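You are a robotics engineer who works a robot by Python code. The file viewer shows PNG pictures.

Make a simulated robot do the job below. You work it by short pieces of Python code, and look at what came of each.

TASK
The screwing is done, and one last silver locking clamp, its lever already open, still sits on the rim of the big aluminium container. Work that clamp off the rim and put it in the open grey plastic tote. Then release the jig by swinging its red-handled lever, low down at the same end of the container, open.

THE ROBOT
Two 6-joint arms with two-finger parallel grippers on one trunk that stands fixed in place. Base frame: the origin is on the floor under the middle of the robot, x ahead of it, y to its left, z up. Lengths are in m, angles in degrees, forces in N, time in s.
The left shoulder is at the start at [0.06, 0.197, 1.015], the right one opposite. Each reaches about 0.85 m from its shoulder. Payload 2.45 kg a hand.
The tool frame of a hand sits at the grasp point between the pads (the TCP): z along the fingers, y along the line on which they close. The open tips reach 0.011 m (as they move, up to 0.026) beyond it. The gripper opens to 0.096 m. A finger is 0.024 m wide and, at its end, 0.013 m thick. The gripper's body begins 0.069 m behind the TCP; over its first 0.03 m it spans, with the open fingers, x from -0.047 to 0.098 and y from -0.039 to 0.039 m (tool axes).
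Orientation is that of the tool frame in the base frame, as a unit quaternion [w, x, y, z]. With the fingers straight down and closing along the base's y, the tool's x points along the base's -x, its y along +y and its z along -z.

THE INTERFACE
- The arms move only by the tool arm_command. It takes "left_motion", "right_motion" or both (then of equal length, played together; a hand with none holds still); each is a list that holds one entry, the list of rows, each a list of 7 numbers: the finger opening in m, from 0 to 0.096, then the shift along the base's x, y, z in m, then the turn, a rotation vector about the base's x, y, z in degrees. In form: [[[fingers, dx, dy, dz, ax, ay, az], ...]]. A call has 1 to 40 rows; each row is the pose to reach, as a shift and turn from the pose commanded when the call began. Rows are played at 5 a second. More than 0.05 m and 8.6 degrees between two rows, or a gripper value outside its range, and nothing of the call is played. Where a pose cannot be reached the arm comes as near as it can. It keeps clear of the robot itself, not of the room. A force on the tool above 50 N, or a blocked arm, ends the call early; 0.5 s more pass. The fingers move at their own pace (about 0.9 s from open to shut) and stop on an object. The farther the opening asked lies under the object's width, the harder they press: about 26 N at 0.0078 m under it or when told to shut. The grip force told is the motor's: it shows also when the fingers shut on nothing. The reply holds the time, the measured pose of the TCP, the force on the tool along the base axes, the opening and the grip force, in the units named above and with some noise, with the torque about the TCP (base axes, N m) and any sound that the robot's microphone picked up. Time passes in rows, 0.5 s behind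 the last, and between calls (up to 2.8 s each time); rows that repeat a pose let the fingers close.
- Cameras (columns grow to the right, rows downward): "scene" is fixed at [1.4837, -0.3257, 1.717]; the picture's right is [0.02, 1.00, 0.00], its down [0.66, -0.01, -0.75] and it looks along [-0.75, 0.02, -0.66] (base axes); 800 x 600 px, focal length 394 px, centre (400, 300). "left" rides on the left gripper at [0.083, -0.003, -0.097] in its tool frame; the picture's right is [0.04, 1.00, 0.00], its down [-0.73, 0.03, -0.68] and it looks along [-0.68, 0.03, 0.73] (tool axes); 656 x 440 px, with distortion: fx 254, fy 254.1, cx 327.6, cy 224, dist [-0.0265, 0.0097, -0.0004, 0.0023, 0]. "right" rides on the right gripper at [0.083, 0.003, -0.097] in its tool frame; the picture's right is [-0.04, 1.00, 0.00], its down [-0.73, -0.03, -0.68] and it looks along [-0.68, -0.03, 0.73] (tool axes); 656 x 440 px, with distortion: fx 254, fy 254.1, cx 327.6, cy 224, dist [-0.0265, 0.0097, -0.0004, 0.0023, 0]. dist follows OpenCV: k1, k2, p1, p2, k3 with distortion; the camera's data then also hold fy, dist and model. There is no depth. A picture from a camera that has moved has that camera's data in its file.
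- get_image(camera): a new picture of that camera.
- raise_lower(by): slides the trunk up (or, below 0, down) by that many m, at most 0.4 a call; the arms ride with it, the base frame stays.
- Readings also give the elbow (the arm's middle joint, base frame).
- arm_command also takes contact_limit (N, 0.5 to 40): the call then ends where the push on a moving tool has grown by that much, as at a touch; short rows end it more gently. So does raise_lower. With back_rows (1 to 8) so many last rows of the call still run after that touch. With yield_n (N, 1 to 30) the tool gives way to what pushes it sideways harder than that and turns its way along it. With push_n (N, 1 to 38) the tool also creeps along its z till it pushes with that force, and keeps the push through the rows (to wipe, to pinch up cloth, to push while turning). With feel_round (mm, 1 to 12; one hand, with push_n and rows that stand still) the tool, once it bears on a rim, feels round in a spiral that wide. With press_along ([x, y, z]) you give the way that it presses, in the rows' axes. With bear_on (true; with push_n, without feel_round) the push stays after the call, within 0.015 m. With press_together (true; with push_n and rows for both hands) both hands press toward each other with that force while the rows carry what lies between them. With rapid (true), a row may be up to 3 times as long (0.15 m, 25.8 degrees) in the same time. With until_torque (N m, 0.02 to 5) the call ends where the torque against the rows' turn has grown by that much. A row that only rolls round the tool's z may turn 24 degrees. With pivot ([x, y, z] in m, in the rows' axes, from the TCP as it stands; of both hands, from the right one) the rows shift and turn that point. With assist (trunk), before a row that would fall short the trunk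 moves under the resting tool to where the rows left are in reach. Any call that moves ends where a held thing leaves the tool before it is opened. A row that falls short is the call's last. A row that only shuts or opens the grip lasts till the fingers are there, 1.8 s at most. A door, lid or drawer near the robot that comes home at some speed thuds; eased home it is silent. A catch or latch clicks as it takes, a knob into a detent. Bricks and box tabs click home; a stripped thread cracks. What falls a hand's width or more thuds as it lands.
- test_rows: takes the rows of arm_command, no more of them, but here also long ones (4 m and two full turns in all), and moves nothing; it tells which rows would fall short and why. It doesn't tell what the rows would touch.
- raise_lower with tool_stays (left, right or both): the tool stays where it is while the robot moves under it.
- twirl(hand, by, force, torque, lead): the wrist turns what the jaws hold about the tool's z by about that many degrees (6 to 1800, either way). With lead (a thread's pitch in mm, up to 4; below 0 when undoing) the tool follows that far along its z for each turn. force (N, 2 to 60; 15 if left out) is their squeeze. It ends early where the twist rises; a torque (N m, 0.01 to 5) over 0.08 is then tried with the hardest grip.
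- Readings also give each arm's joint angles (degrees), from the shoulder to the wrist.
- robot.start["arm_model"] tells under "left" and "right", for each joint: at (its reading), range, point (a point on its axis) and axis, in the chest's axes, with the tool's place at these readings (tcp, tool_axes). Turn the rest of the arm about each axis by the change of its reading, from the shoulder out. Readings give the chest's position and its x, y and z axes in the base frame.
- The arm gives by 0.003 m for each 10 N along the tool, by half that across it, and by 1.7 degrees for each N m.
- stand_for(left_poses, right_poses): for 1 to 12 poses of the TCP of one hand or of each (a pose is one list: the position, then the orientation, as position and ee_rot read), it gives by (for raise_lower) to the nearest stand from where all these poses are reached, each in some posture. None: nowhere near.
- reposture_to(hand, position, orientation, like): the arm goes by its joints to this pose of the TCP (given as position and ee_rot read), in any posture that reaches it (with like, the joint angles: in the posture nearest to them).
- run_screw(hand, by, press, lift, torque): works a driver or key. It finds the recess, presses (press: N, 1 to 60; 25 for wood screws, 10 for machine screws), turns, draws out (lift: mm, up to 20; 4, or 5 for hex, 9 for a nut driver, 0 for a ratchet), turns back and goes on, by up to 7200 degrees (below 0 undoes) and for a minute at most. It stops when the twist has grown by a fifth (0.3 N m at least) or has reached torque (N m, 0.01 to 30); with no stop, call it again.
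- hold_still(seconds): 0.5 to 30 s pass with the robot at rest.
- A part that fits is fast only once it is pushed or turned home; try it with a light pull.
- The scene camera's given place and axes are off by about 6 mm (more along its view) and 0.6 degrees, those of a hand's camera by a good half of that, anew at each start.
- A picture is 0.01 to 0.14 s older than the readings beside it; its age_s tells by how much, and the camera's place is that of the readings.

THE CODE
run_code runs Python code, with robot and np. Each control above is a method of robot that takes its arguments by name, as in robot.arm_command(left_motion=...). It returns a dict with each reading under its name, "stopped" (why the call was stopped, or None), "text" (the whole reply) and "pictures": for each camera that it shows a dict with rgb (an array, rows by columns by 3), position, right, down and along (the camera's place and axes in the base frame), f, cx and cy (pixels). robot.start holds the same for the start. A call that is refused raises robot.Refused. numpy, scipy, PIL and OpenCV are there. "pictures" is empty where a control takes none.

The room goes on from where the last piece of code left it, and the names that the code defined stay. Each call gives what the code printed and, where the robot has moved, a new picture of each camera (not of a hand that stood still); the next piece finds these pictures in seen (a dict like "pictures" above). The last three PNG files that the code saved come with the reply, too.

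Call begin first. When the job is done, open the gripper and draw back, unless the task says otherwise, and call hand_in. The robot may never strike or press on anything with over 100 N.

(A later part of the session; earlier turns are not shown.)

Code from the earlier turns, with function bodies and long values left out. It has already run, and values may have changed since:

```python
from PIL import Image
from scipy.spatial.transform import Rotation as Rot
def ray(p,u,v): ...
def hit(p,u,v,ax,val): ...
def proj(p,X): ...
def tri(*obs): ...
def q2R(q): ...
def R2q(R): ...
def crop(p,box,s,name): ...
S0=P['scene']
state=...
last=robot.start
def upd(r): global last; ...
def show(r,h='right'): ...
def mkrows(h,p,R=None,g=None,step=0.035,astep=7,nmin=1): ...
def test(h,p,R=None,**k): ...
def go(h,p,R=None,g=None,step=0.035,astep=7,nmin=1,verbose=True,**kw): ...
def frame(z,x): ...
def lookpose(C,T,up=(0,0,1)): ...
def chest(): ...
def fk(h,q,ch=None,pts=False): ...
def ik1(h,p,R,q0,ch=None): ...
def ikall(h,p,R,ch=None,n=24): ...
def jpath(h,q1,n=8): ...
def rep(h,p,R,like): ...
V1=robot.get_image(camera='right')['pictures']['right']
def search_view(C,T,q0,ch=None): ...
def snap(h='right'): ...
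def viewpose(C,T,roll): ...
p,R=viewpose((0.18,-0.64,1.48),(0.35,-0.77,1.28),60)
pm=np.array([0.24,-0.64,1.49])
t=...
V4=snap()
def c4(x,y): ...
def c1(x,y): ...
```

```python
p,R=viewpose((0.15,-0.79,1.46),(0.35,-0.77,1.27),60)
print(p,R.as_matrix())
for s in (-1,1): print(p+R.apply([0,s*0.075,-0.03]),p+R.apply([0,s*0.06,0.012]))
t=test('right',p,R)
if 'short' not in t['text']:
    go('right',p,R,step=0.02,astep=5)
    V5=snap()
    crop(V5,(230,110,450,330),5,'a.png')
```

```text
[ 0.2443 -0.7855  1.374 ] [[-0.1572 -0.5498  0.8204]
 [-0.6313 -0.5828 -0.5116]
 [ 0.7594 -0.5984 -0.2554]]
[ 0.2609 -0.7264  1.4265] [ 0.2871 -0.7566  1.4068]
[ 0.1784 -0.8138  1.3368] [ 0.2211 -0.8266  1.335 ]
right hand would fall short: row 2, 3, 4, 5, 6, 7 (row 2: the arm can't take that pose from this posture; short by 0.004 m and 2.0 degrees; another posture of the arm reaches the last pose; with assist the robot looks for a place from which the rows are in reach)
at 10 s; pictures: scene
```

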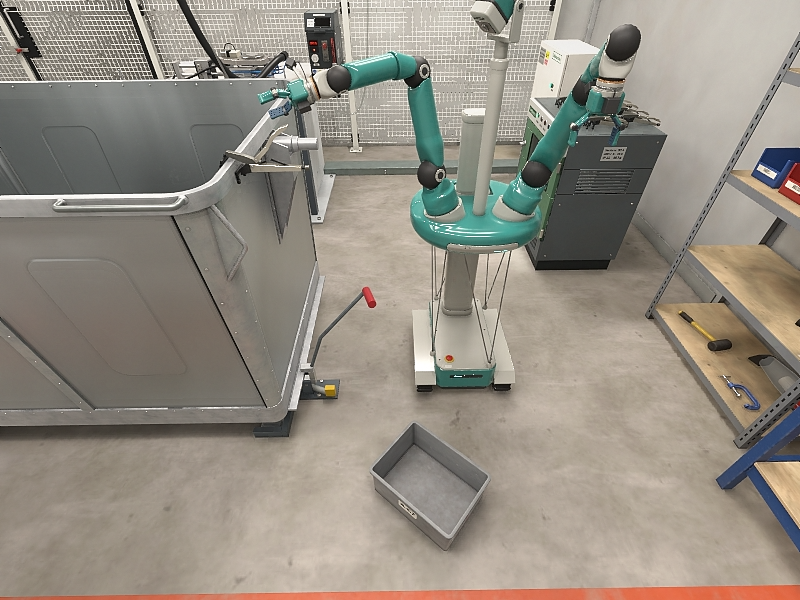

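```python
p,R=viewpose((0.13,-0.79,1.47),(0.35,-0.77,1.28),50)
q,e=ik1('right',p,R,[88,14,0,53,-109,-65,-41]);print(p,q,e)
GP=np.array([[x,y,z] for x in(-0.012,0.012) for y,z in((-0.061,0.012),(0.061,0.012),(-0.08,-0.035),(0.08,-0.035))]+[[x,y,z] for x in(-0.047,0.098) for y in(-0.04,0.04) for z in(-0.069,-0.11)])
def jpath2(h,q1,n=8):
    q0=np.array(last[h+'_joint angles'])
    for i in range(n+1):
        q=q0+(q1-q0)*i/n;pp,RR,pts=fk(h,q,pts=True);W=pp+GP@RR.T
        print(q.round(0),'tcp',pp.round(3),'min',W.min(0).round(3),'max',W.max(0).round(3),'wr',pts[5].round(3),'el',pts[3].round(2))
jpath2('right',q)
```

```text
[ 0.2287 -0.7855  1.3891] [ 94.1661  12.1808   0.      55.4846 -98.608  -67.8105 -50.4211] 3.9234470690700456e-11
[ 52. -18.   0.  96. -74.  24. -77.] tcp [ 0.238 -0.699  1.397] min [ 0.125 -0.718  1.348] max [ 0.3   -0.578  1.524] wr [ 0.182 -0.492  1.454] el [ 0.02 -0.26  1.44]
[ 58. -14.   0.  91. -77.  13. -73.] tcp [ 0.252 -0.727  1.421] min [ 0.13  -0.753  1.366] max [ 0.309 -0.602  1.537] wr [ 0.178 -0.521  1.454] el [ 0.03 -0.27  1.44]
[ 63. -10.   0.  86. -80.   1. -70.] tcp [ 0.263 -0.75   1.438] min [ 0.134 -0.782  1.381] max [ 0.319 -0.624  1.546] wr [ 0.169 -0.55   1.452] el [ 0.05 -0.29  1.43]
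[ 68.  -7.   0.  81. -83. -10. -67.] tcp [ 0.271 -0.767  1.449] min [ 0.136 -0.806  1.387] max [ 0.325 -0.642  1.551] wr [ 0.156 -0.578  1.449] el [ 0.06 -0.31  1.43]
[ 73.  -3.   0.  76. -86. -22. -64.] tcp [ 0.274 -0.78   1.452] min [ 0.135 -0.824  1.387] max [ 0.326 -0.656  1.552] wr [ 0.139 -0.604  1.445] el [ 0.06 -0.33  1.42]
[ 79.   1.   0.  71. -89. -33. -60.] tcp [ 0.273 -0.788  1.446] min [ 0.132 -0.837  1.382] max [ 0.322 -0.668  1.548] wr [ 0.118 -0.629  1.44 ] el [ 0.07 -0.35  1.41]
[ 84.   5.   0.  66. -92. -45. -57.] tcp [ 0.265 -0.792  1.433] min [ 0.125 -0.844  1.372] max [ 0.311 -0.676  1.538] wr [ 0.094 -0.652  1.434] el [ 0.07 -0.37  1.4 ]
[ 89.   8.   0.  60. -95. -56. -54.] tcp [ 0.251 -0.791  1.414] min [ 0.115 -0.845  1.357] max [ 0.293 -0.681  1.525] wr [ 0.065 -0.671  1.428] el [ 0.06 -0.39  1.39]
[ 94.  12.   0.  55. -99. -68. -50.] tcp [ 0.229 -0.785  1.389] min [ 0.1   -0.841  1.339] max [ 0.268 -0.682  1.508] wr [ 0.033 -0.687  1.421] el [ 0.05 -0.4   1.37]
at 10 s; pictures: none, as the robot has not moved
```

```python
rep('right',p,R,q)
V5=snap()
crop(V5,(230,110,450,330),5,'a.png')
```

```text
stopped: None | t 12.5
   position [0.2291, -0.7861, 1.3893];   ee_rot [-0.037, 0.655, -0.379, 0.652];   force [0.1, -0.3, 0.2];   torque [-0.02, 0.03, 0.0];   gripper_width 0.096;   gripper_force 0.1;   joint angles [94.5, 11.9, 0.0, 55.6, -98.5, -68.1, -50.6];   elbow [0.0517, -0.4043, 1.3765];
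at 13 s; pictures: scene, right, a.png
```

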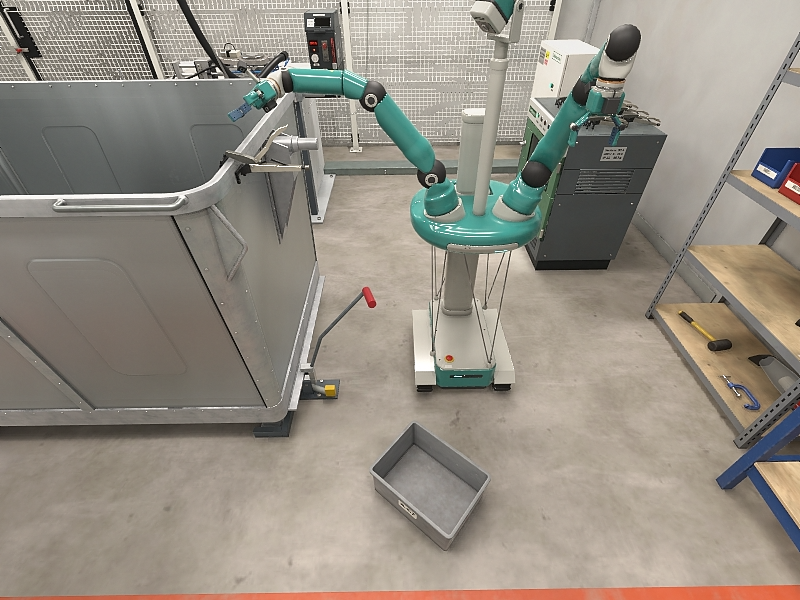

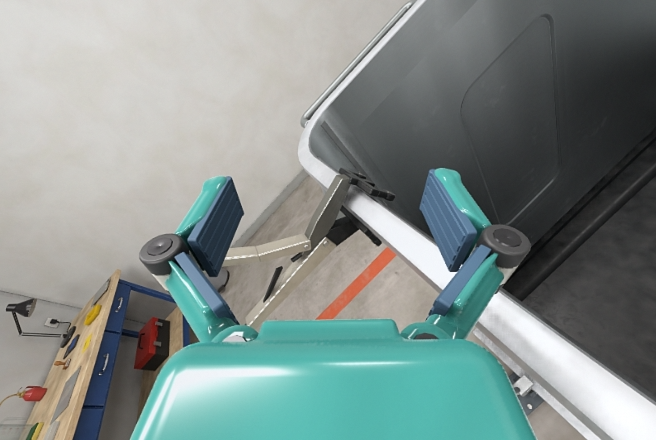

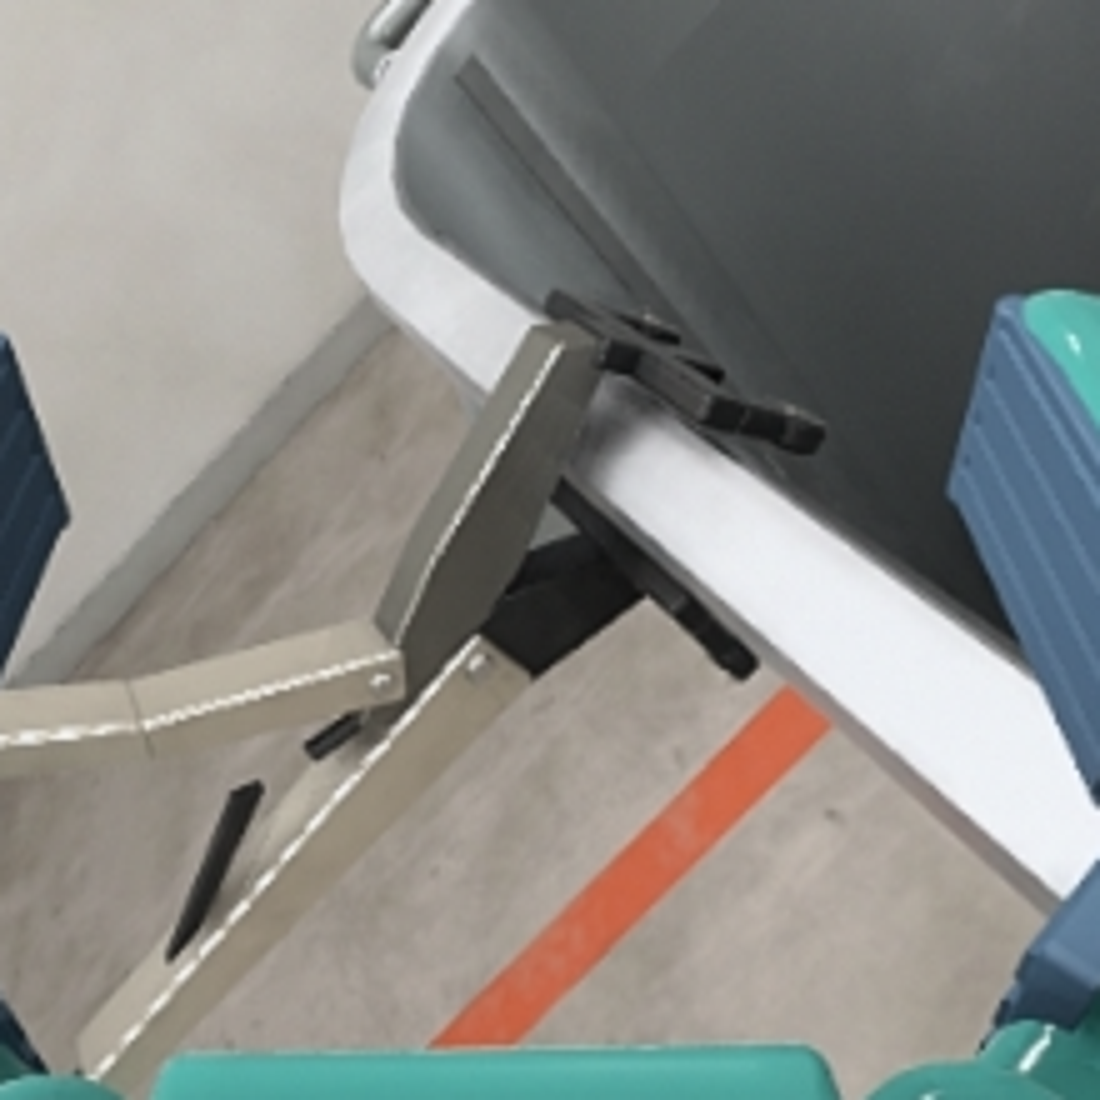

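```python
def c5(x,y): return (V5,230+(x+.5)/5-.5,110+(y+.5)/5-.5)
print('handle rivet',tri(c4(516,654),c5(477,662)))
print('lever rivet',tri(c4(460,697),c5(378,683)))
print('handle front top corner -x',tri(c4(497,630),c5(476,637)))
print('handle front bot corner -x',tri(c4(556,658),c5(533,677)))
print('jaw tip -x',tri(c4(400,345),c5(562,338),c1(268,204)))
print('jaw tip +x',tri(c4(360,360),c5(530,328),c1(217,208)))
print('outer pad screw',tri(c4(668,540),c5(738,668),c1(406,492)))
print('outer bar corner',tri(c4(620,475),c5(675,598)))
print('inner bar corner',tri(c4(535,297),c5(712,400)))
print('inner pad end',tri(c4(600,305),c5(805,425)))
print('link tip',tri(c4(422,890),c5(250,787)))
# on the plane of the handle's -x side
for n,o in dict(rivet=c5(477,662),top_a=c5(476,637),top_b=c5(95,1078),bot_a=c5(533,677),bot_b=c5(170,1052),linkbase=c5(172,955)).items(): print(n,hit(*o,0,0.335))
print('handle end top corners',hit(*c1(472,864),0,0.354),hit(*c1(552,845),0,0.336))
for z in (1.28,1.29,1.30):
    print(z,'rim top outer',hit(*c4(600,408),2,z),hit(*c4(1095,205),2,z),hit(*c5(700,580),2,z),hit(*c5(1060,895),2,z),hit(*c1(600,275),2,z))
    print(z,'rim top inner',hit(*c4(700,275),2,z),hit(*c5(800,500),2,z),hit(*c1(600,240),2,z))
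```

```text
handle rivet (array([ 0.3382, -0.7526,  1.2711]), [0.004, 0.004])
lever rivet (array([ 0.3378, -0.736 ,  1.2894]), [0.0033, 0.0033])
handle front top corner -x (array([ 0.3394, -0.757 ,  1.2761]), [0.0035, 0.0035])
handle front bot corner -x (array([ 0.3394, -0.7577,  1.2538]), [0.0038, 0.0038])
jaw tip -x (array([ 0.3398, -0.8154,  1.3149]), [0.0042, 0.0039, 0.0004])
jaw tip +x (array([ 0.3519, -0.8146,  1.3155]), [0.0037, 0.0024, 0.0014])
outer pad screw (array([ 0.317 , -0.7925,  1.2335]), [0.0023, 0.0015, 0.0009])
outer bar corner (array([ 0.3123, -0.7936,  1.2665]), [0.0041, 0.0041])
inner bar corner (array([ 0.3134, -0.8262,  1.2981]), [0.0034, 0.0034])
inner pad end (array([ 0.3114, -0.8373,  1.2756]), [0.004, 0.004])
link tip (array([ 0.3479, -0.6964,  1.287 ]), [0.0035, 0.0035])
rivet [ 0.335  -0.7546  1.2794]
top_a [ 0.335  -0.7589  1.2847]
top_b [ 0.335  -0.6228  1.2758]
bot_a [ 0.335  -0.7597  1.2634]
bot_b [ 0.335  -0.6357  1.264 ]
linkbase [ 0.335  -0.6597  1.2849]
handle end top corners [ 0.354  -0.6078  1.2684] [ 0.336  -0.6199  1.2553]
1.28 rim top outer [ 0.3039 -0.8004  1.28  ] [ 0.1966 -0.8019  1.28  ] [ 0.3039 -0.8003  1.28  ] [ 0.2111 -0.8001  1.28  ] [ 0.2479 -0.814   1.28  ]
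1.28 rim top inner [ 0.2769 -0.8252  1.28  ] [ 0.2996 -0.8249  1.28  ] [ 0.2373 -0.8408  1.28  ]
1.29 rim top outer [ 0.297  -0.7923  1.29  ] [ 0.1951 -0.7937  1.29  ] [ 0.2948 -0.7997  1.29  ] [ 0.2069 -0.7995  1.29  ] [ 0.2568 -0.7909  1.29  ]
1.29 rim top inner [ 0.2713 -0.8159  1.29  ] [ 0.2908 -0.823   1.29  ] [ 0.2468 -0.816   1.29  ]
1.3 rim top outer [ 0.2901 -0.7842  1.3   ] [ 0.1936 -0.7856  1.3   ] [ 0.2858 -0.7991  1.3   ] [ 0.2027 -0.7989  1.3   ] [ 0.2657 -0.7677  1.3   ]
1.3 rim top inner [ 0.2658 -0.8065  1.3   ] [ 0.2819 -0.8211  1.3   ] [ 0.2563 -0.7913  1.3   ]
at 13 s; pictures: none, as the robot has not moved
```

```python
s=np.sqrt(.5)
Rg=frame((s,-s,0),(-s,-s,0))
pg=np.array([0.348,-0.64,1.26])
for cz in (1.11,1.0,0.85):
    print('chest',cz)
    for q in ikall('right',pg,Rg,ch=(0,0,cz),n=14): print('   ',q.round(0))
for yaw in (0,20,40):
    c,s_=np.cos(np.radians(yaw)),np.sin(np.radians(yaw))
    Rp=frame((s*c,s*s_,-s),(s*c,s*s_,s))
    for pp in ([0.66,-0.25,0.04],[0.69,-0.25,0.04]):
        print('place',yaw,pp)
        for q in ikall('right',pp,Rp,ch=(0,0,0.53),n=14): print('   ',q.round(0))
```

```text
chest 1.11
    [ 59.  -9.   0. 126. 158.  44.  96.]
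    [ 59.  -9.   0. 126. -22. -44. -84.]
chest 1.0
    [ 54. -17.   0. 112. -29. -22. -75.]
    [ 54. -17.   0. 112. 151.  22. 105.]
    [-126.  -83.    0.  112.   11. -104.   81.]
chest 0.85
    [  44.  -16.    0.   82.    6.   11. -110.]
place 0 [0.66, -0.25, 0.04]
    [ 20.  92.   0.  66.  -2. -26. 154.]
place 0 [0.69, -0.25, 0.04]
    [ 19.  95.   0.  55.  -0. -19. 153.]
place 20 [0.66, -0.25, 0.04]
    [  25.   92.    0.   60.  -57.  -19. -172.]
    [ 25.  92.   0.  60. 123.  19.   8.]
place 20 [0.69, -0.25, 0.04]
    [  24.   96.    0.   47.  -81.  -15. -146.]
    [24. 96.  0. 47. 99. 15. 34.]
place 40 [0.66, -0.25, 0.04]
    [28. 97.  0. 41. 58. 30. 57.]
    [  28.   97.    0.   41. -122.  -30. -123.]
place 40 [0.69, -0.25, 0.04]
at 13 s; pictures: none, as the robot has not moved
```

```python
for x in (0.05,0,-0.05,-0.1): print(hit(S0,317,144,0,x))
p1=np.array([0.24,-0.62,1.40])
R1=Rg
t=test('right',p1,R1)
q,e=ik1('right',p1,R1,[59,-9,0,110,-22,-44,-84]);print(q,e)
jpath2('right',q)
```

```text
[ 0.05   -0.5902  1.2109]
[ 0.     -0.5994  1.1933]
[-0.05   -0.6086  1.1756]
[-0.1    -0.6178  1.158 ]
every row is in reach
[ 80.9254 -28.5083   0.     114.9545 -71.886  -38.6337 -26.5849] 6.72001096633534e-11
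[ 94.  12.   0.  56. -98. -68. -51.] tcp [ 0.227 -0.784  1.391] min [ 0.098 -0.839  1.34 ] max [ 0.267 -0.681  1.51 ] wr [ 0.031 -0.685  1.423] el [ 0.05 -0.4   1.38]
[ 93.   7.   0.  63. -95. -64. -48.] tcp [ 0.237 -0.768  1.407] min [ 0.101 -0.821  1.351] max [ 0.276 -0.662  1.518] wr [ 0.043 -0.664  1.429] el [ 0.06 -0.38  1.39]
[ 91.   2.   0.  70. -92. -61. -45.] tcp [ 0.244 -0.751  1.42 ] min [ 0.102 -0.802  1.356] max [ 0.282 -0.642  1.522] wr [ 0.053 -0.64   1.432] el [ 0.06 -0.35  1.41]
[ 89.  -3.   0.  78. -89. -57. -42.] tcp [ 0.249 -0.732  1.428] min [ 0.102 -0.782  1.358] max [ 0.285 -0.621  1.521] wr [ 0.062 -0.614  1.432] el [ 0.06 -0.33  1.42]
[ 88.  -8.   0.  85. -85. -53. -39.] tcp [ 0.251 -0.712  1.432] min [ 0.101 -0.759  1.356] max [ 0.284 -0.6    1.515] wr [ 0.069 -0.586  1.431] el [ 0.06 -0.3   1.43]
[ 86. -13.   0.  93. -82. -50. -36.] tcp [ 0.251 -0.691  1.431] min [ 0.1   -0.733  1.352] max [ 0.281 -0.577  1.509] wr [ 0.075 -0.557  1.427] el [ 0.06 -0.27  1.44]
[ 84. -18.   0. 100. -79. -46. -33.] tcp [ 0.249 -0.668  1.426] min [ 0.098 -0.705  1.345] max [ 0.275 -0.555  1.505] wr [ 0.079 -0.526  1.421] el [ 0.05 -0.24  1.44]
[ 83. -23.   0. 108. -75. -42. -30.] tcp [ 0.246 -0.645  1.415] min [ 0.096 -0.674  1.334] max [ 0.267 -0.532  1.496] wr [ 0.082 -0.495  1.412] el [ 0.05 -0.21  1.45]
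[ 81. -29.   0. 115. -72. -39. -27.] tcp [ 0.24 -0.62  1.4 ] min [ 0.093 -0.641  1.32 ] max [ 0.257 -0.509  1.48 ] wr [ 0.083 -0.463  1.4  ] el [ 0.04 -0.18  1.45]
at 13 s; pictures: scene
```

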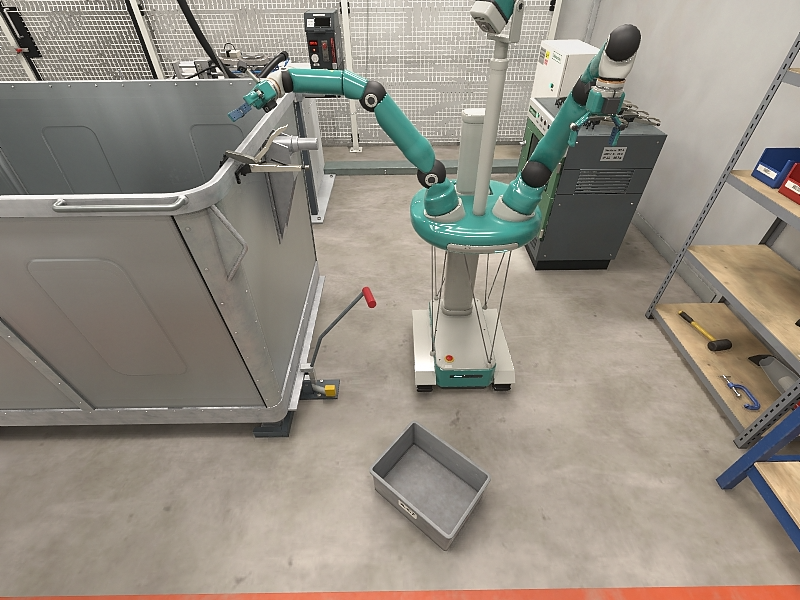

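```python
rep('right',p1,R1,q)
V6=snap()
p2=np.array([0.28,-0.60,1.27])
t=test('right',p2,Rg)
if 'short' not in t['text']:
    go('right',p2,Rg,step=0.02)
    V7=snap()
Image.fromarray(V6['rgb']).save('b.png')
```

```text
stopped: None | t 15.0
   position [0.2408, -0.6205, 1.3997];   ee_rot [-0.272, 0.271, -0.653, 0.653];   force [0.5, -0.1, -0.1];   torque [-0.01, -0.03, 0.03];   gripper_width 0.096;   gripper_force 0.0;   joint angles [81.5, -28.8, 0.0, 114.9, -72.5, -39.1, -25.8];   elbow [0.0416, -0.1828, 1.4448];
every row is in reach
stopped: None | t 16.8
   position [0.2781, -0.5983, 1.2685];   ee_rot [-0.27, 0.27, -0.653, 0.653];   force [-0.4, -0.1, 0.2];   torque [-0.05, 0.0, -0.02];   gripper_width 0.096;   gripper_force 0.1;   joint angles [70.8, -21.2, 0.0, 136.6, -37.4, -47.8, -70.1];   elbow [0.0296, -0.2297, 1.4418];
at 17 s; pictures: scene, right, b.png
```

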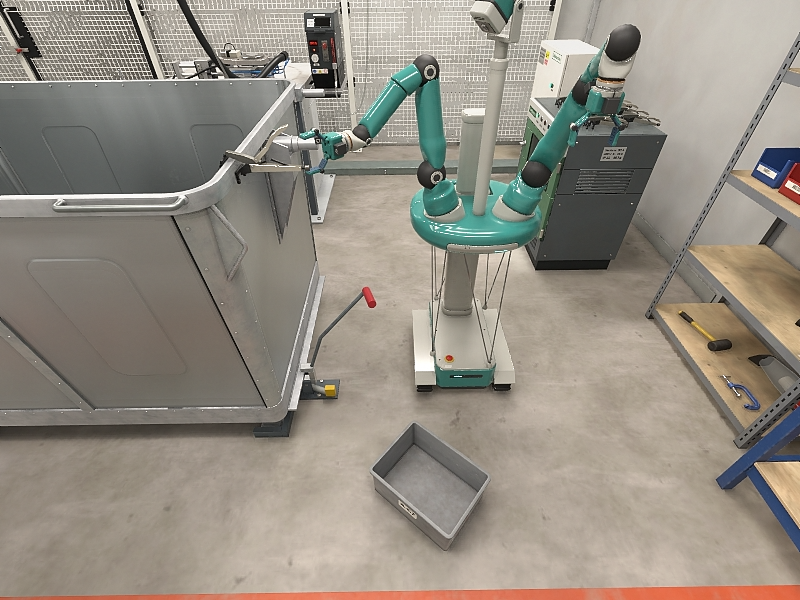

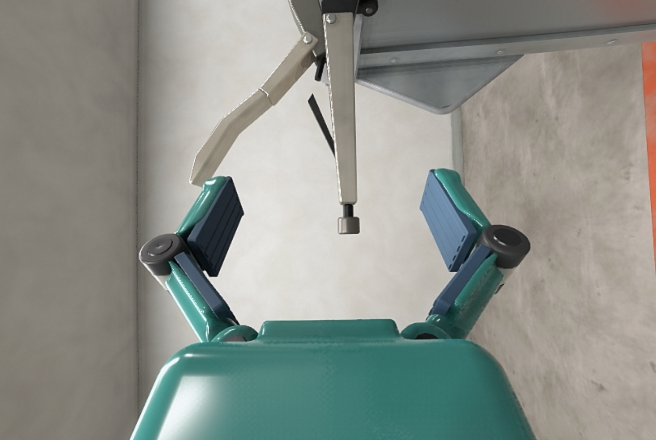

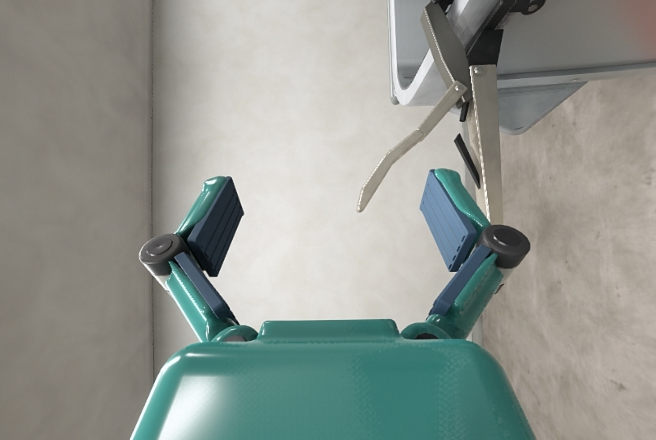

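```python
go('right',[0.265,-0.68,1.27],Rg,step=0.02,contact_limit=8)
V8=snap()
crop(V8,(200,20,440,260),4.5,'a.png')
crop(V7,(260,0,420,240),4.5,'b.png')
```

```text
stopped: None | t 20.6
   position [0.2649, -0.6816, 1.2707];   ee_rot [-0.27, 0.272, -0.652, 0.654];   force [-1.2, 0.4, -0.5];   torque [-0.03, 0.0, 0.02];   gripper_width 0.096;   gripper_force 0.1;   joint angles [79.3, -9.6, 0.0, 120.9, -48.3, -50.1, -58.8];   elbow [0.0541, -0.2926, 1.4333];
at 21 s; pictures: scene, right, a.png, b.png
```

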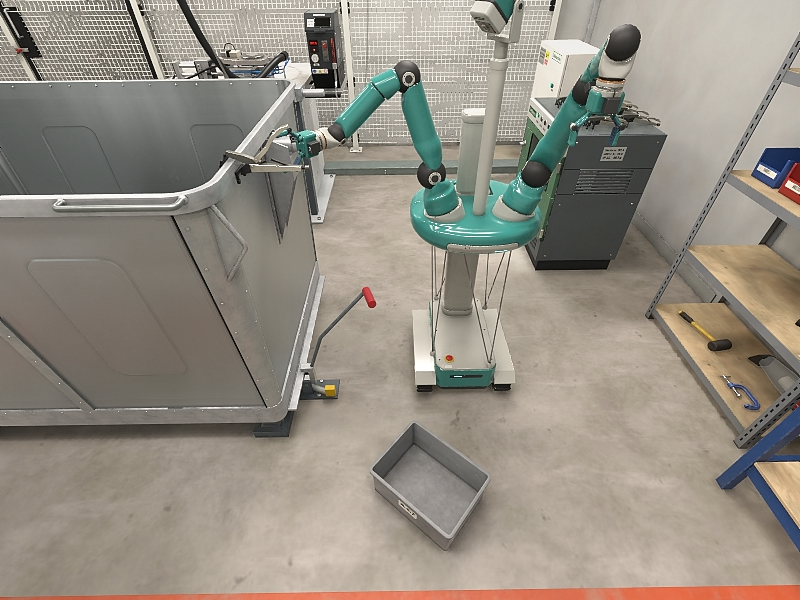

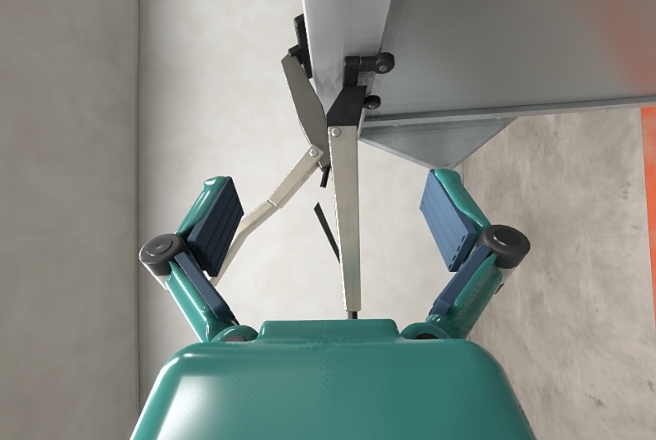

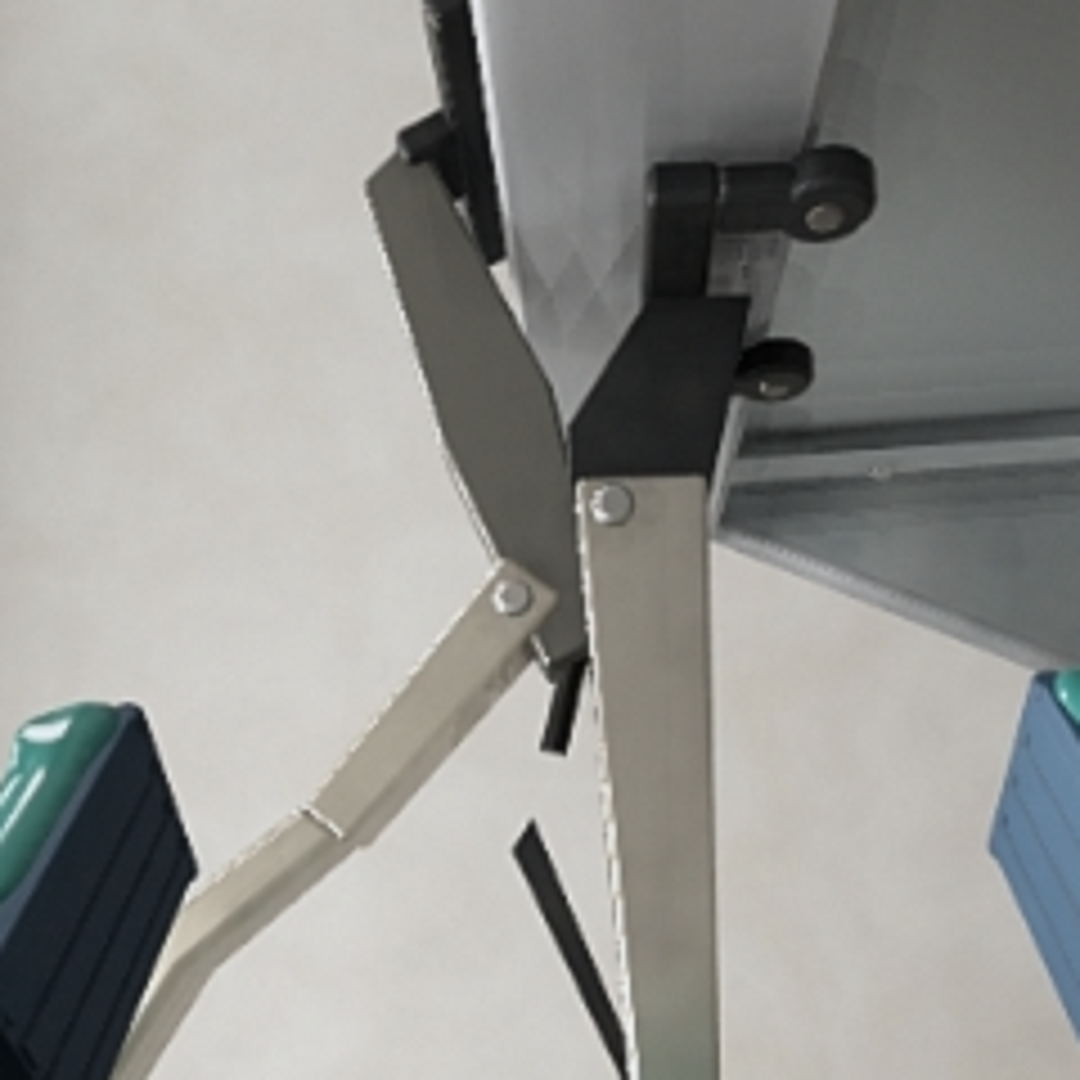

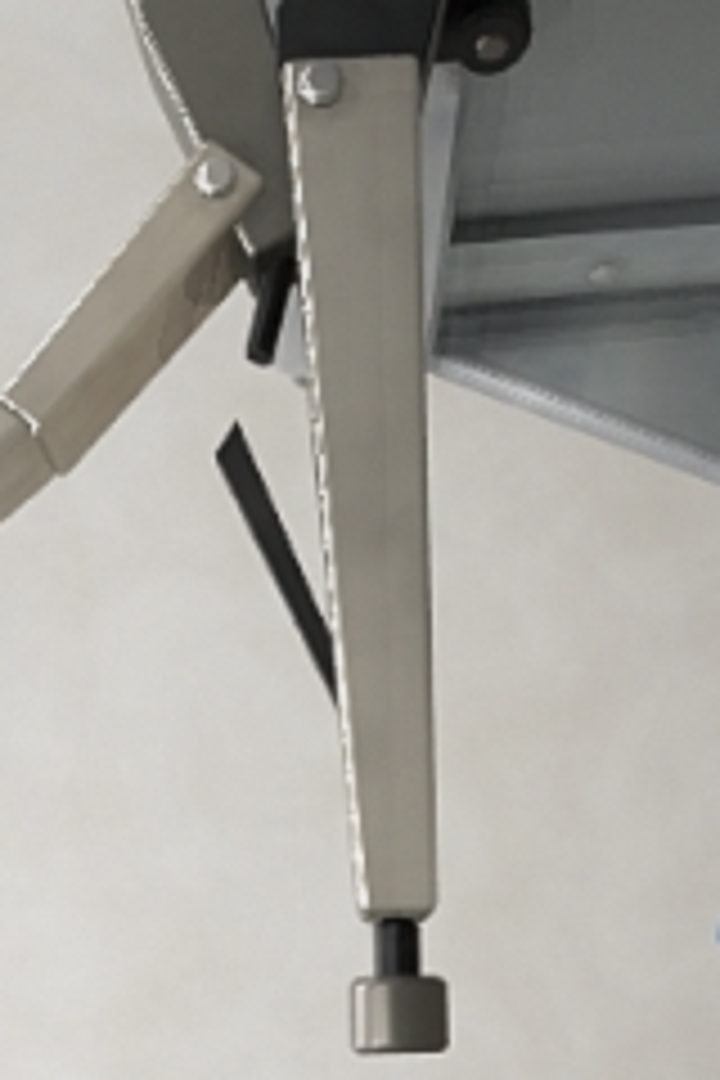

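```python
def c8(x,y): return (V8,200+(x+.5)/4.5-.5,20+(y+.5)/4.5-.5)
def c7(x,y): return (V7,260+(x+.5)/4.5-.5,0+(y+.5)/4.5-.5)
print('rivet',tri(c8(612,503),c7(320,86),(V6,477,70)))
print('lever rivet',tri(c8(512,597),c7(215,178),(V6,459.5,88)))
print('link tip',tri(c8(531,820),c7(237,420),(V6,459.5,134)))
print('handle end bot',tri((V8,360.5,310),c7(435,915)))
print('handle end top',tri((V8,345,310),c7(360,917)))
for x in (0.339,):
  for n,o in dict(ftop=c7(283,62),fbot=c7(418,58),etop=c7(360,917),ebot=c7(436,915),linkbase=c7(338,708),knob=c7(400,1050)).items(): print(n,hit(*o,0,x))
print('pad',hit(*c8(822,215),0,0.317), hit(*c8(770,387),1,-0.789))
# where the finger pads appear, to check the camera against the tool
Rt=state['right']['R'];pt=state['right']['p']
for sgn in (-1,1):
    print(proj(V8,[pt+Rt.apply([a,sgn*0.048,b]) for a in (-0.012,0.012) for b in (0.011,-0.026)]))
crop(V8,(130,150,550,350),3,'a.png')
```

```text
rivet (array([ 0.3401, -0.7551,  1.2636]), [0.0006, 0.0006, 0.0002])
lever rivet (array([ 0.3374, -0.7375,  1.2817]), [0.0005, 0.0007, 0.0002])
link tip (array([ 0.3452, -0.6989,  1.2796]), [0.0004, 0.0004, 0.0003])
handle end bot (array([ 0.3422, -0.6114,  1.2479]), [0.0006, 0.0006])
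handle end top (array([ 0.3426, -0.6115,  1.2602]), [0.0007, 0.0007])
ftop [ 0.339  -0.7586  1.2704]
fbot [ 0.339  -0.7581  1.2473]
etop [ 0.339 -0.611  1.261]
ebot [ 0.339  -0.611   1.2486]
linkbase [ 0.339  -0.6458  1.2637]
knob [ 0.339  -0.5891  1.2551]
pad [ 0.317  -0.7915  1.2284] [ 0.3673 -0.789   1.2297]
[[242.3226 222.0035]
 [223.0825 275.522 ]
 [229.6668 187.1485]
 [203.8397 239.9875]]
[[411.7945 216.4788]
 [431.6312 270.1747]
 [420.594  180.0427]
 [446.2166 232.6251]]
at 21 s; pictures: a.png
```

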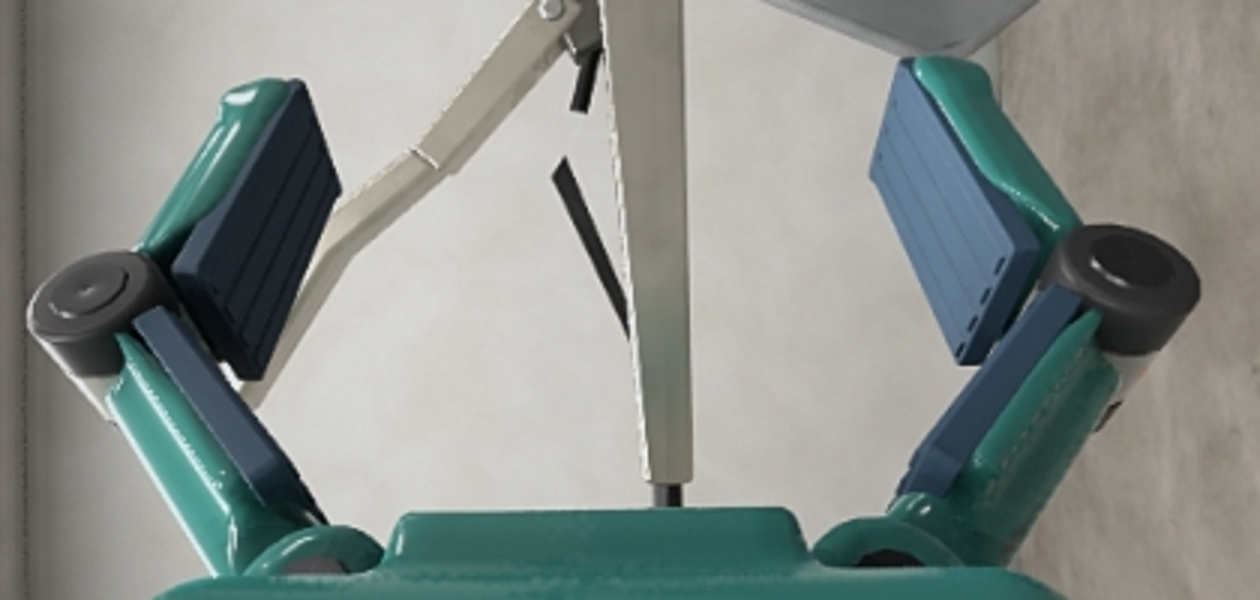

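```python
zg=Rg.apply([0,0,1])
pg=np.array([0.345,-0.625,1.258])
go('right',[0.275,-0.59,1.258],Rg,g=0.056,step=0.025)
go('right',pg-0.055*zg,Rg,step=0.02)
go('right',pg,Rg,step=0.01,contact_limit=5)
V9=snap()
crop(V9,(200,60,460,330),4,'a.png')
```

```text
stopped: None | t 21.9
   position [0.2757, -0.59, 1.2609];   ee_rot [0.271, -0.269, 0.656, -0.651];   force [-0.5, -0.2, -0.6];   torque [0.02, 0.03, 0.01];   gripper_width 0.0559;   gripper_force 0.1;   joint angles [70.3, -21.6, 0.0, 139.3, -35.5, -49.0, -72.1];   elbow [0.0299, -0.229, 1.4426];
stopped: None | t 22.7
   position [0.3062, -0.5848, 1.2551];   ee_rot [-0.269, 0.27, -0.653, 0.655];   force [0.1, 0.2, -0.5];   torque [0.01, -0.01, -0.01];   gripper_width 0.0559;   gripper_force 0.0;   joint angles [61.6, -19.1, 0.0, 138.8, -24.3, -47.3, -82.9];   elbow [0.0226, -0.2491, 1.4385];
stopped: None | t 25.4
   position [0.3451, -0.6257, 1.259];   ee_rot [-0.269, 0.271, -0.653, 0.654];   force [-0.5, -0.3, -0.5];   torque [0.02, 0.01, 0.01];   gripper_width 0.0559;   gripper_force 0.1;   joint angles [57.9, -10.9, 0.0, 128.7, -20.5, -44.3, -85.9];   elbow [0.0456, -0.2904, 1.4323];
at 25 s; pictures: scene, right, a.png
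```

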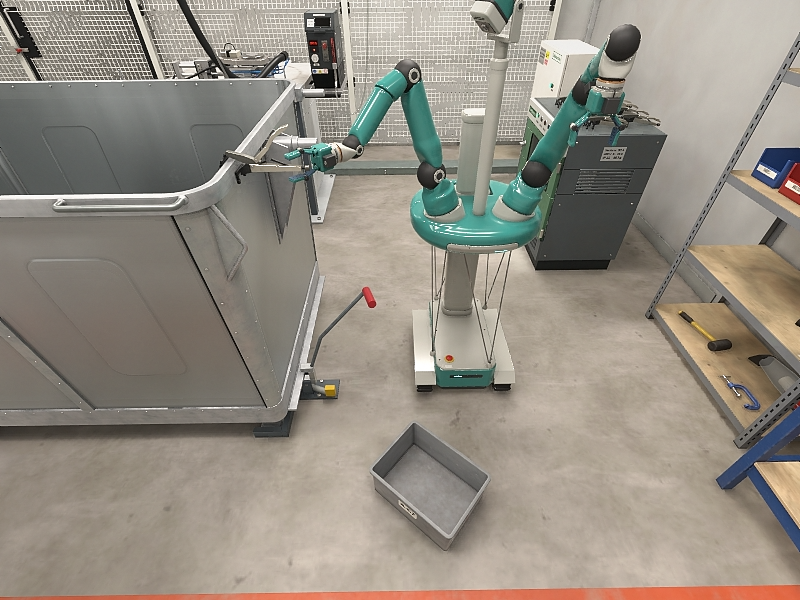

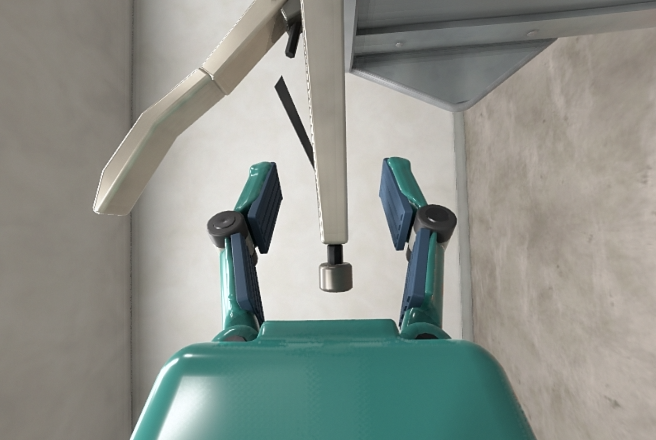

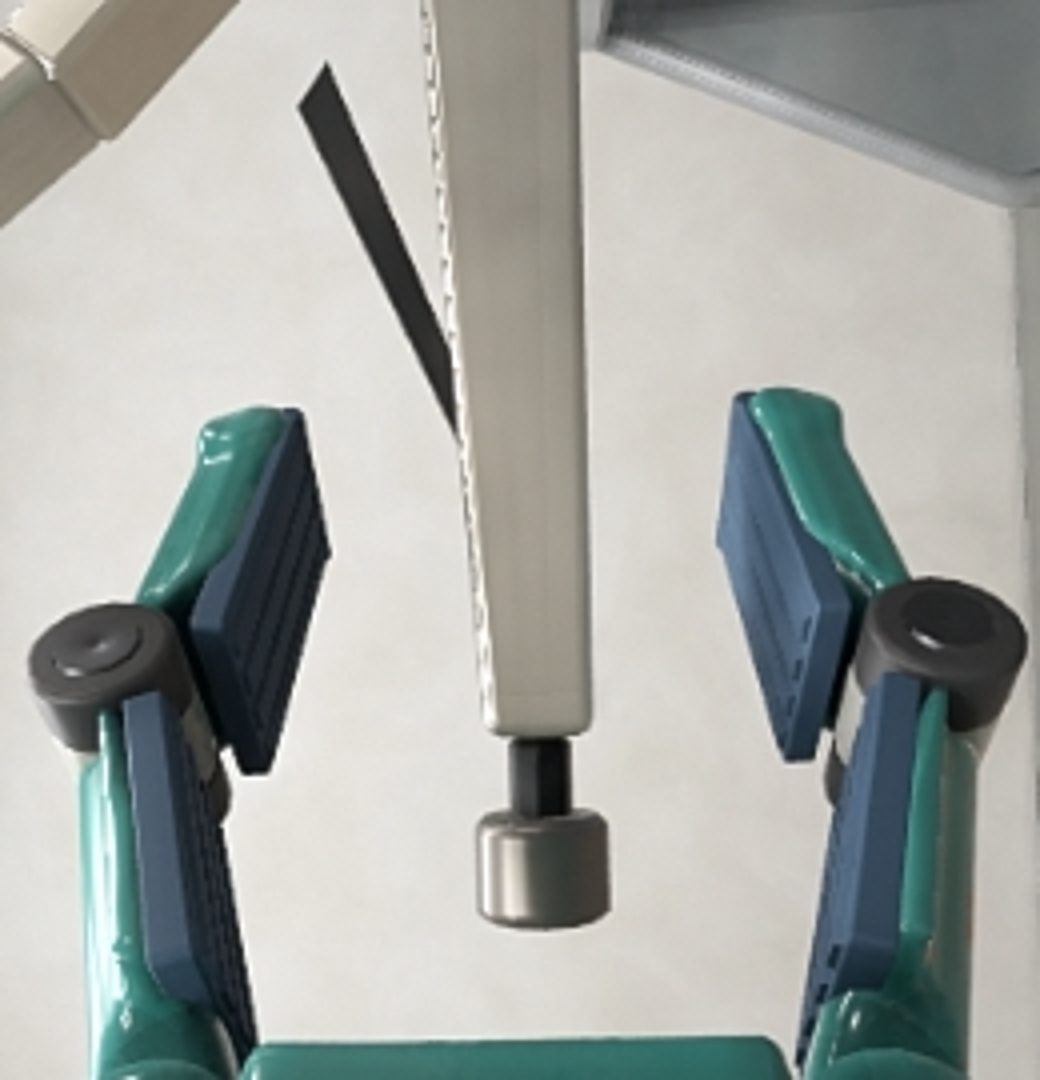

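```python
f0=robot.hold_still(seconds=1.0);print('bias',f0['right_force'],f0['right_torque'])
r=robot.arm_command(right_motion=[[[0.03,0,0.002,-0.0005,0,0,0]]*2+[[0.018,0,0.002,-0.0005,0,0,0]]*2+[[0.0,0,0.002,-0.0005,0,0,0]]*4]);upd(r);state['right']['g']=0.0;show(r);print(r['text'])
```

```text
bias [0.8, -0.2, 0.9] [0.06, 0.0, 0.0]
stopped: None | t 28.8
   position [0.3428, -0.625, 1.2571];   ee_rot [-0.269, 0.271, -0.653, 0.654];   force [0.4, 0.1, 0.1];   torque [0.0, 0.03, -0.02];   gripper_width 0.0164;   gripper_force 26.2;   joint angles [57.9, -11.2, 0.0, 129.2, -20.5, -44.4, -86.1];   elbow [0.0422, -0.2877, 1.4324];
clock: 28.8
left_position: [0.415, 0.1975, 1.3471]
left_ee_rot: [0.001, 0.001, 1.0, -0.001]
left_force: [-0.5, -0.7, 0.6]
left_mean force: [0.19, 0.03, 0.07]
left_torque: [0.0, -0.03, -0.03]
left_gripper_width: 0.0961
left_gripper_force: 0.0
left_joint angles: [-24.0, 16.0, 0.0, 56.3, -20.1, 114.6, 16.6]
left_elbow: [0.1748, 0.2572, 1.4201]
right_position: [0.3428, -0.625, 1.2571]
right_ee_rot: [-0.269, 0.271, -0.653, 0.654]
right_force: [0.4, 0.1, 0.1]
right_mean force: [-0.02, 0.06, -0.05]
right_torque: [0.0, 0.03, -0.02]
right_gripper_width: 0.0164
right_gripper_force: 26.2
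right_joint angles: [57.9, -11.2, 0.0, 129.2, -20.5, -44.4, -86.1]
right_elbow: [0.0422, -0.2877, 1.4324]
right joints allow a turn about the tool's z of: [250.0, -80.0]
trunk travel left (down, up): [-0.585, 0.005]
chest position: [-0.0005, 0.0011, 1.1083]
chest axes: [[1.0, 0.0, -0.0003], [0.0, 1.0, 0.0001], [0.0003, -0.0001, 1.0]]
at 29 s; pictures: scene, right
```

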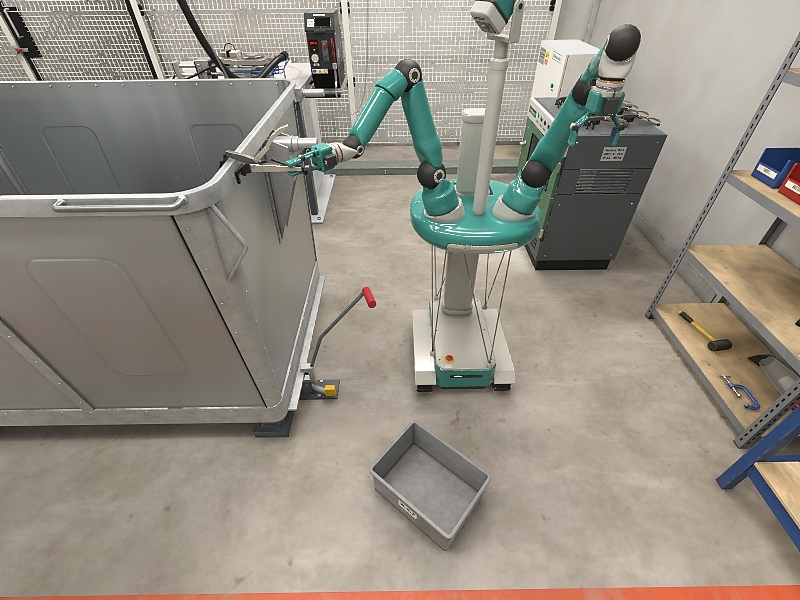

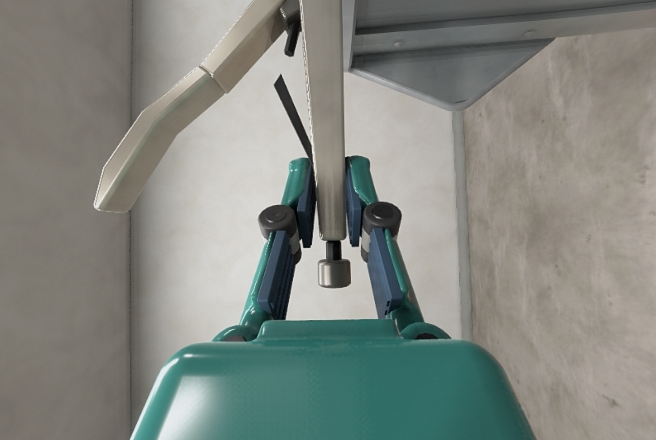

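```python
def rel(d,rv=(0,0,0),n=1,hold=3,h='right',g=None,**kw):
    g=state[h]['g'] if g is None else g
    rows=[[g]+[float(x*i/n) for x in d]+[float(x*i/n) for x in rv] for i in range(1,n+1)]
    rows+= [rows[-1]]*hold
    r=robot.arm_command(**{h+'_motion':[rows]},**kw);upd(r);state[h]['g']=g
    snd=[l for l in r['text'].split('\n') if 'sound' in l or 'heard' in l]
    print(r['stopped'],'p',r[h+'_position'],'F',r.get(h+'_mean force',r[h+'_force']),'T',r[h+'_torque'],'w',r[h+'_gripper_width'],snd)
    return r
for i in range(4):
    r=rel((0,0,0.003),contact_limit=10)
    if r['stopped'] or abs(r['right_force'][2])>9: break
crop(robot.get_image(camera='scene')['pictures']['scene'],(200,100,360,200),7,'a.png')
```

```text
None p [0.3448, -0.6249, 1.2601] F [-0.84, 0.43, -3.04] T [0.15, 0.04, -0.03] w 0.0164 []
None p [0.344, -0.6232, 1.2642] F [-0.53, 0.73, -3.44] T [0.22, 0.01, -0.02] w 0.0161 []
None p [0.345, -0.6242, 1.2658] F [-0.28, 0.51, -3.55] T [0.24, 0.02, -0.06] w 0.0161 []
None p [0.3444, -0.6245, 1.2695] F [0.0, 0.58, -3.8] T [0.34, 0.03, -0.07] w 0.0161 []
at 33 s; pictures: scene, right, a.png
```

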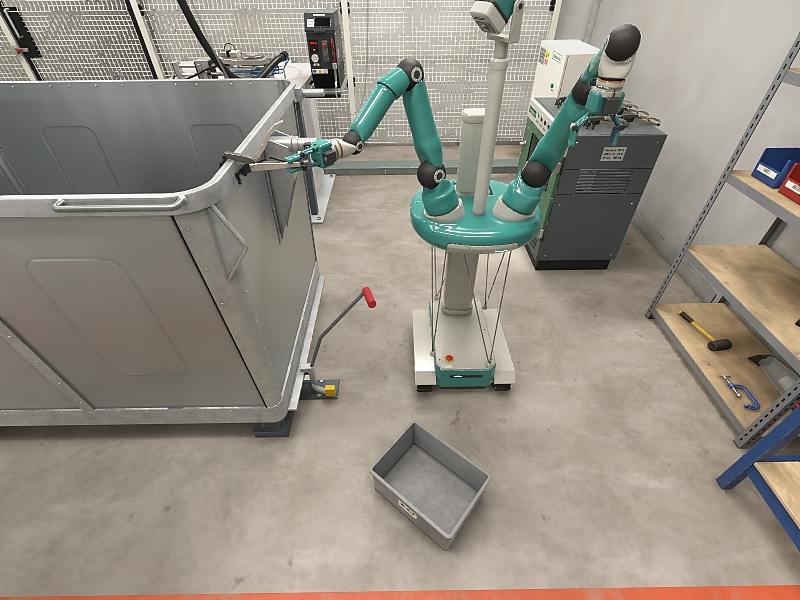

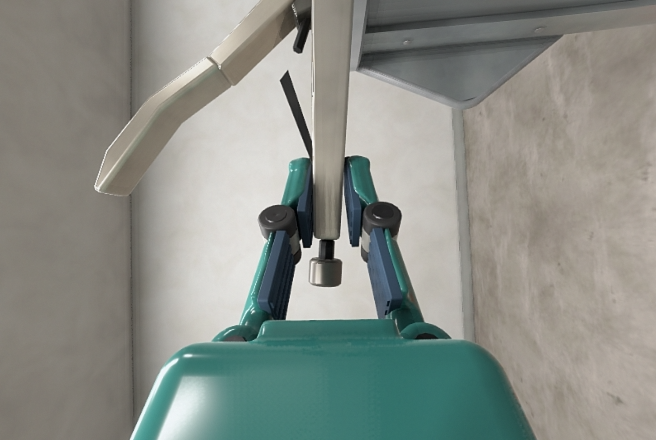

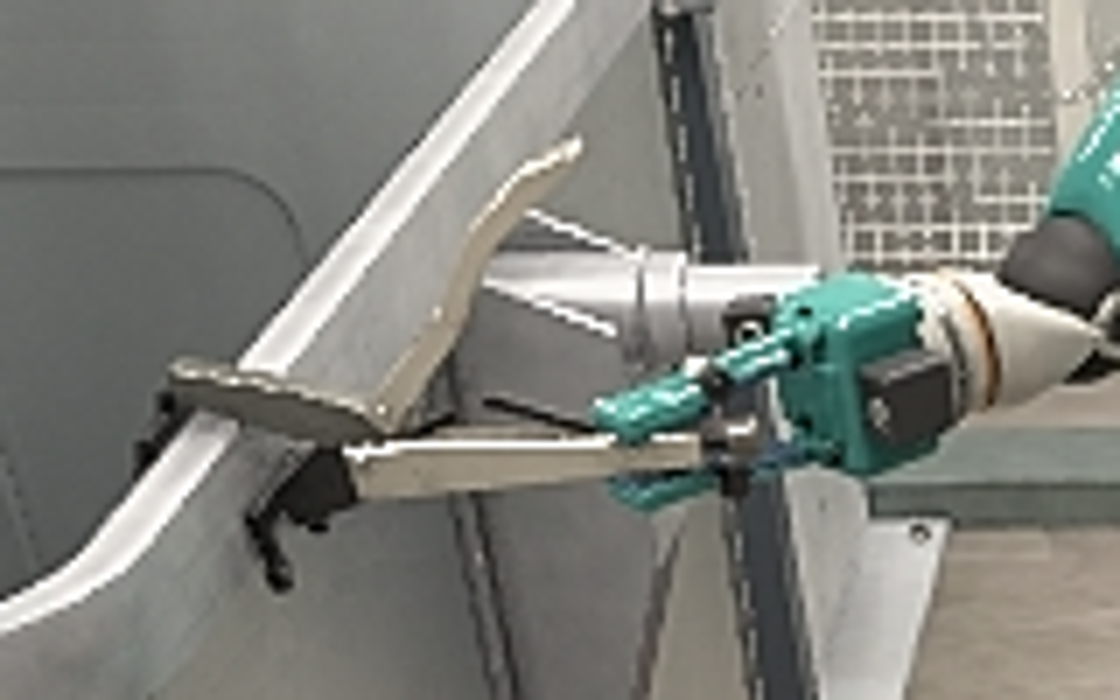

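```python
for i in range(5):
    r=rel((0,0,0.003),contact_limit=6)
    if r['stopped'] or abs(r['right_force'][2])>9 or abs(r['right_torque'][0])>0.8: break
crop(robot.get_image(camera='scene')['pictures']['scene'],(200,100,360,200),7,'a.png')
```

```text
None p [0.3453, -0.6239, 1.2723] F [0.17, 0.82, -4.89] T [0.56, 0.02, -0.01] w 0.0161 []
None p [0.344, -0.6246, 1.2756] F [0.1, 0.92, -4.61] T [0.55, 0.05, -0.04] w 0.0161 []
None p [0.3449, -0.6237, 1.2786] F [0.18, 0.89, -4.69] T [0.51, 0.02, 0.02] w 0.0161 []
None p [0.3464, -0.6242, 1.2815] F [0.04, 0.93, -5.25] T [0.49, 0.04, -0.02] w 0.0162 []
None p [0.3459, -0.6241, 1.2851] F [-0.15, 1.14, -5.13] T [0.54, 0.01, 0.0] w 0.0162 []
at 38 s; pictures: scene, right, a.png
```

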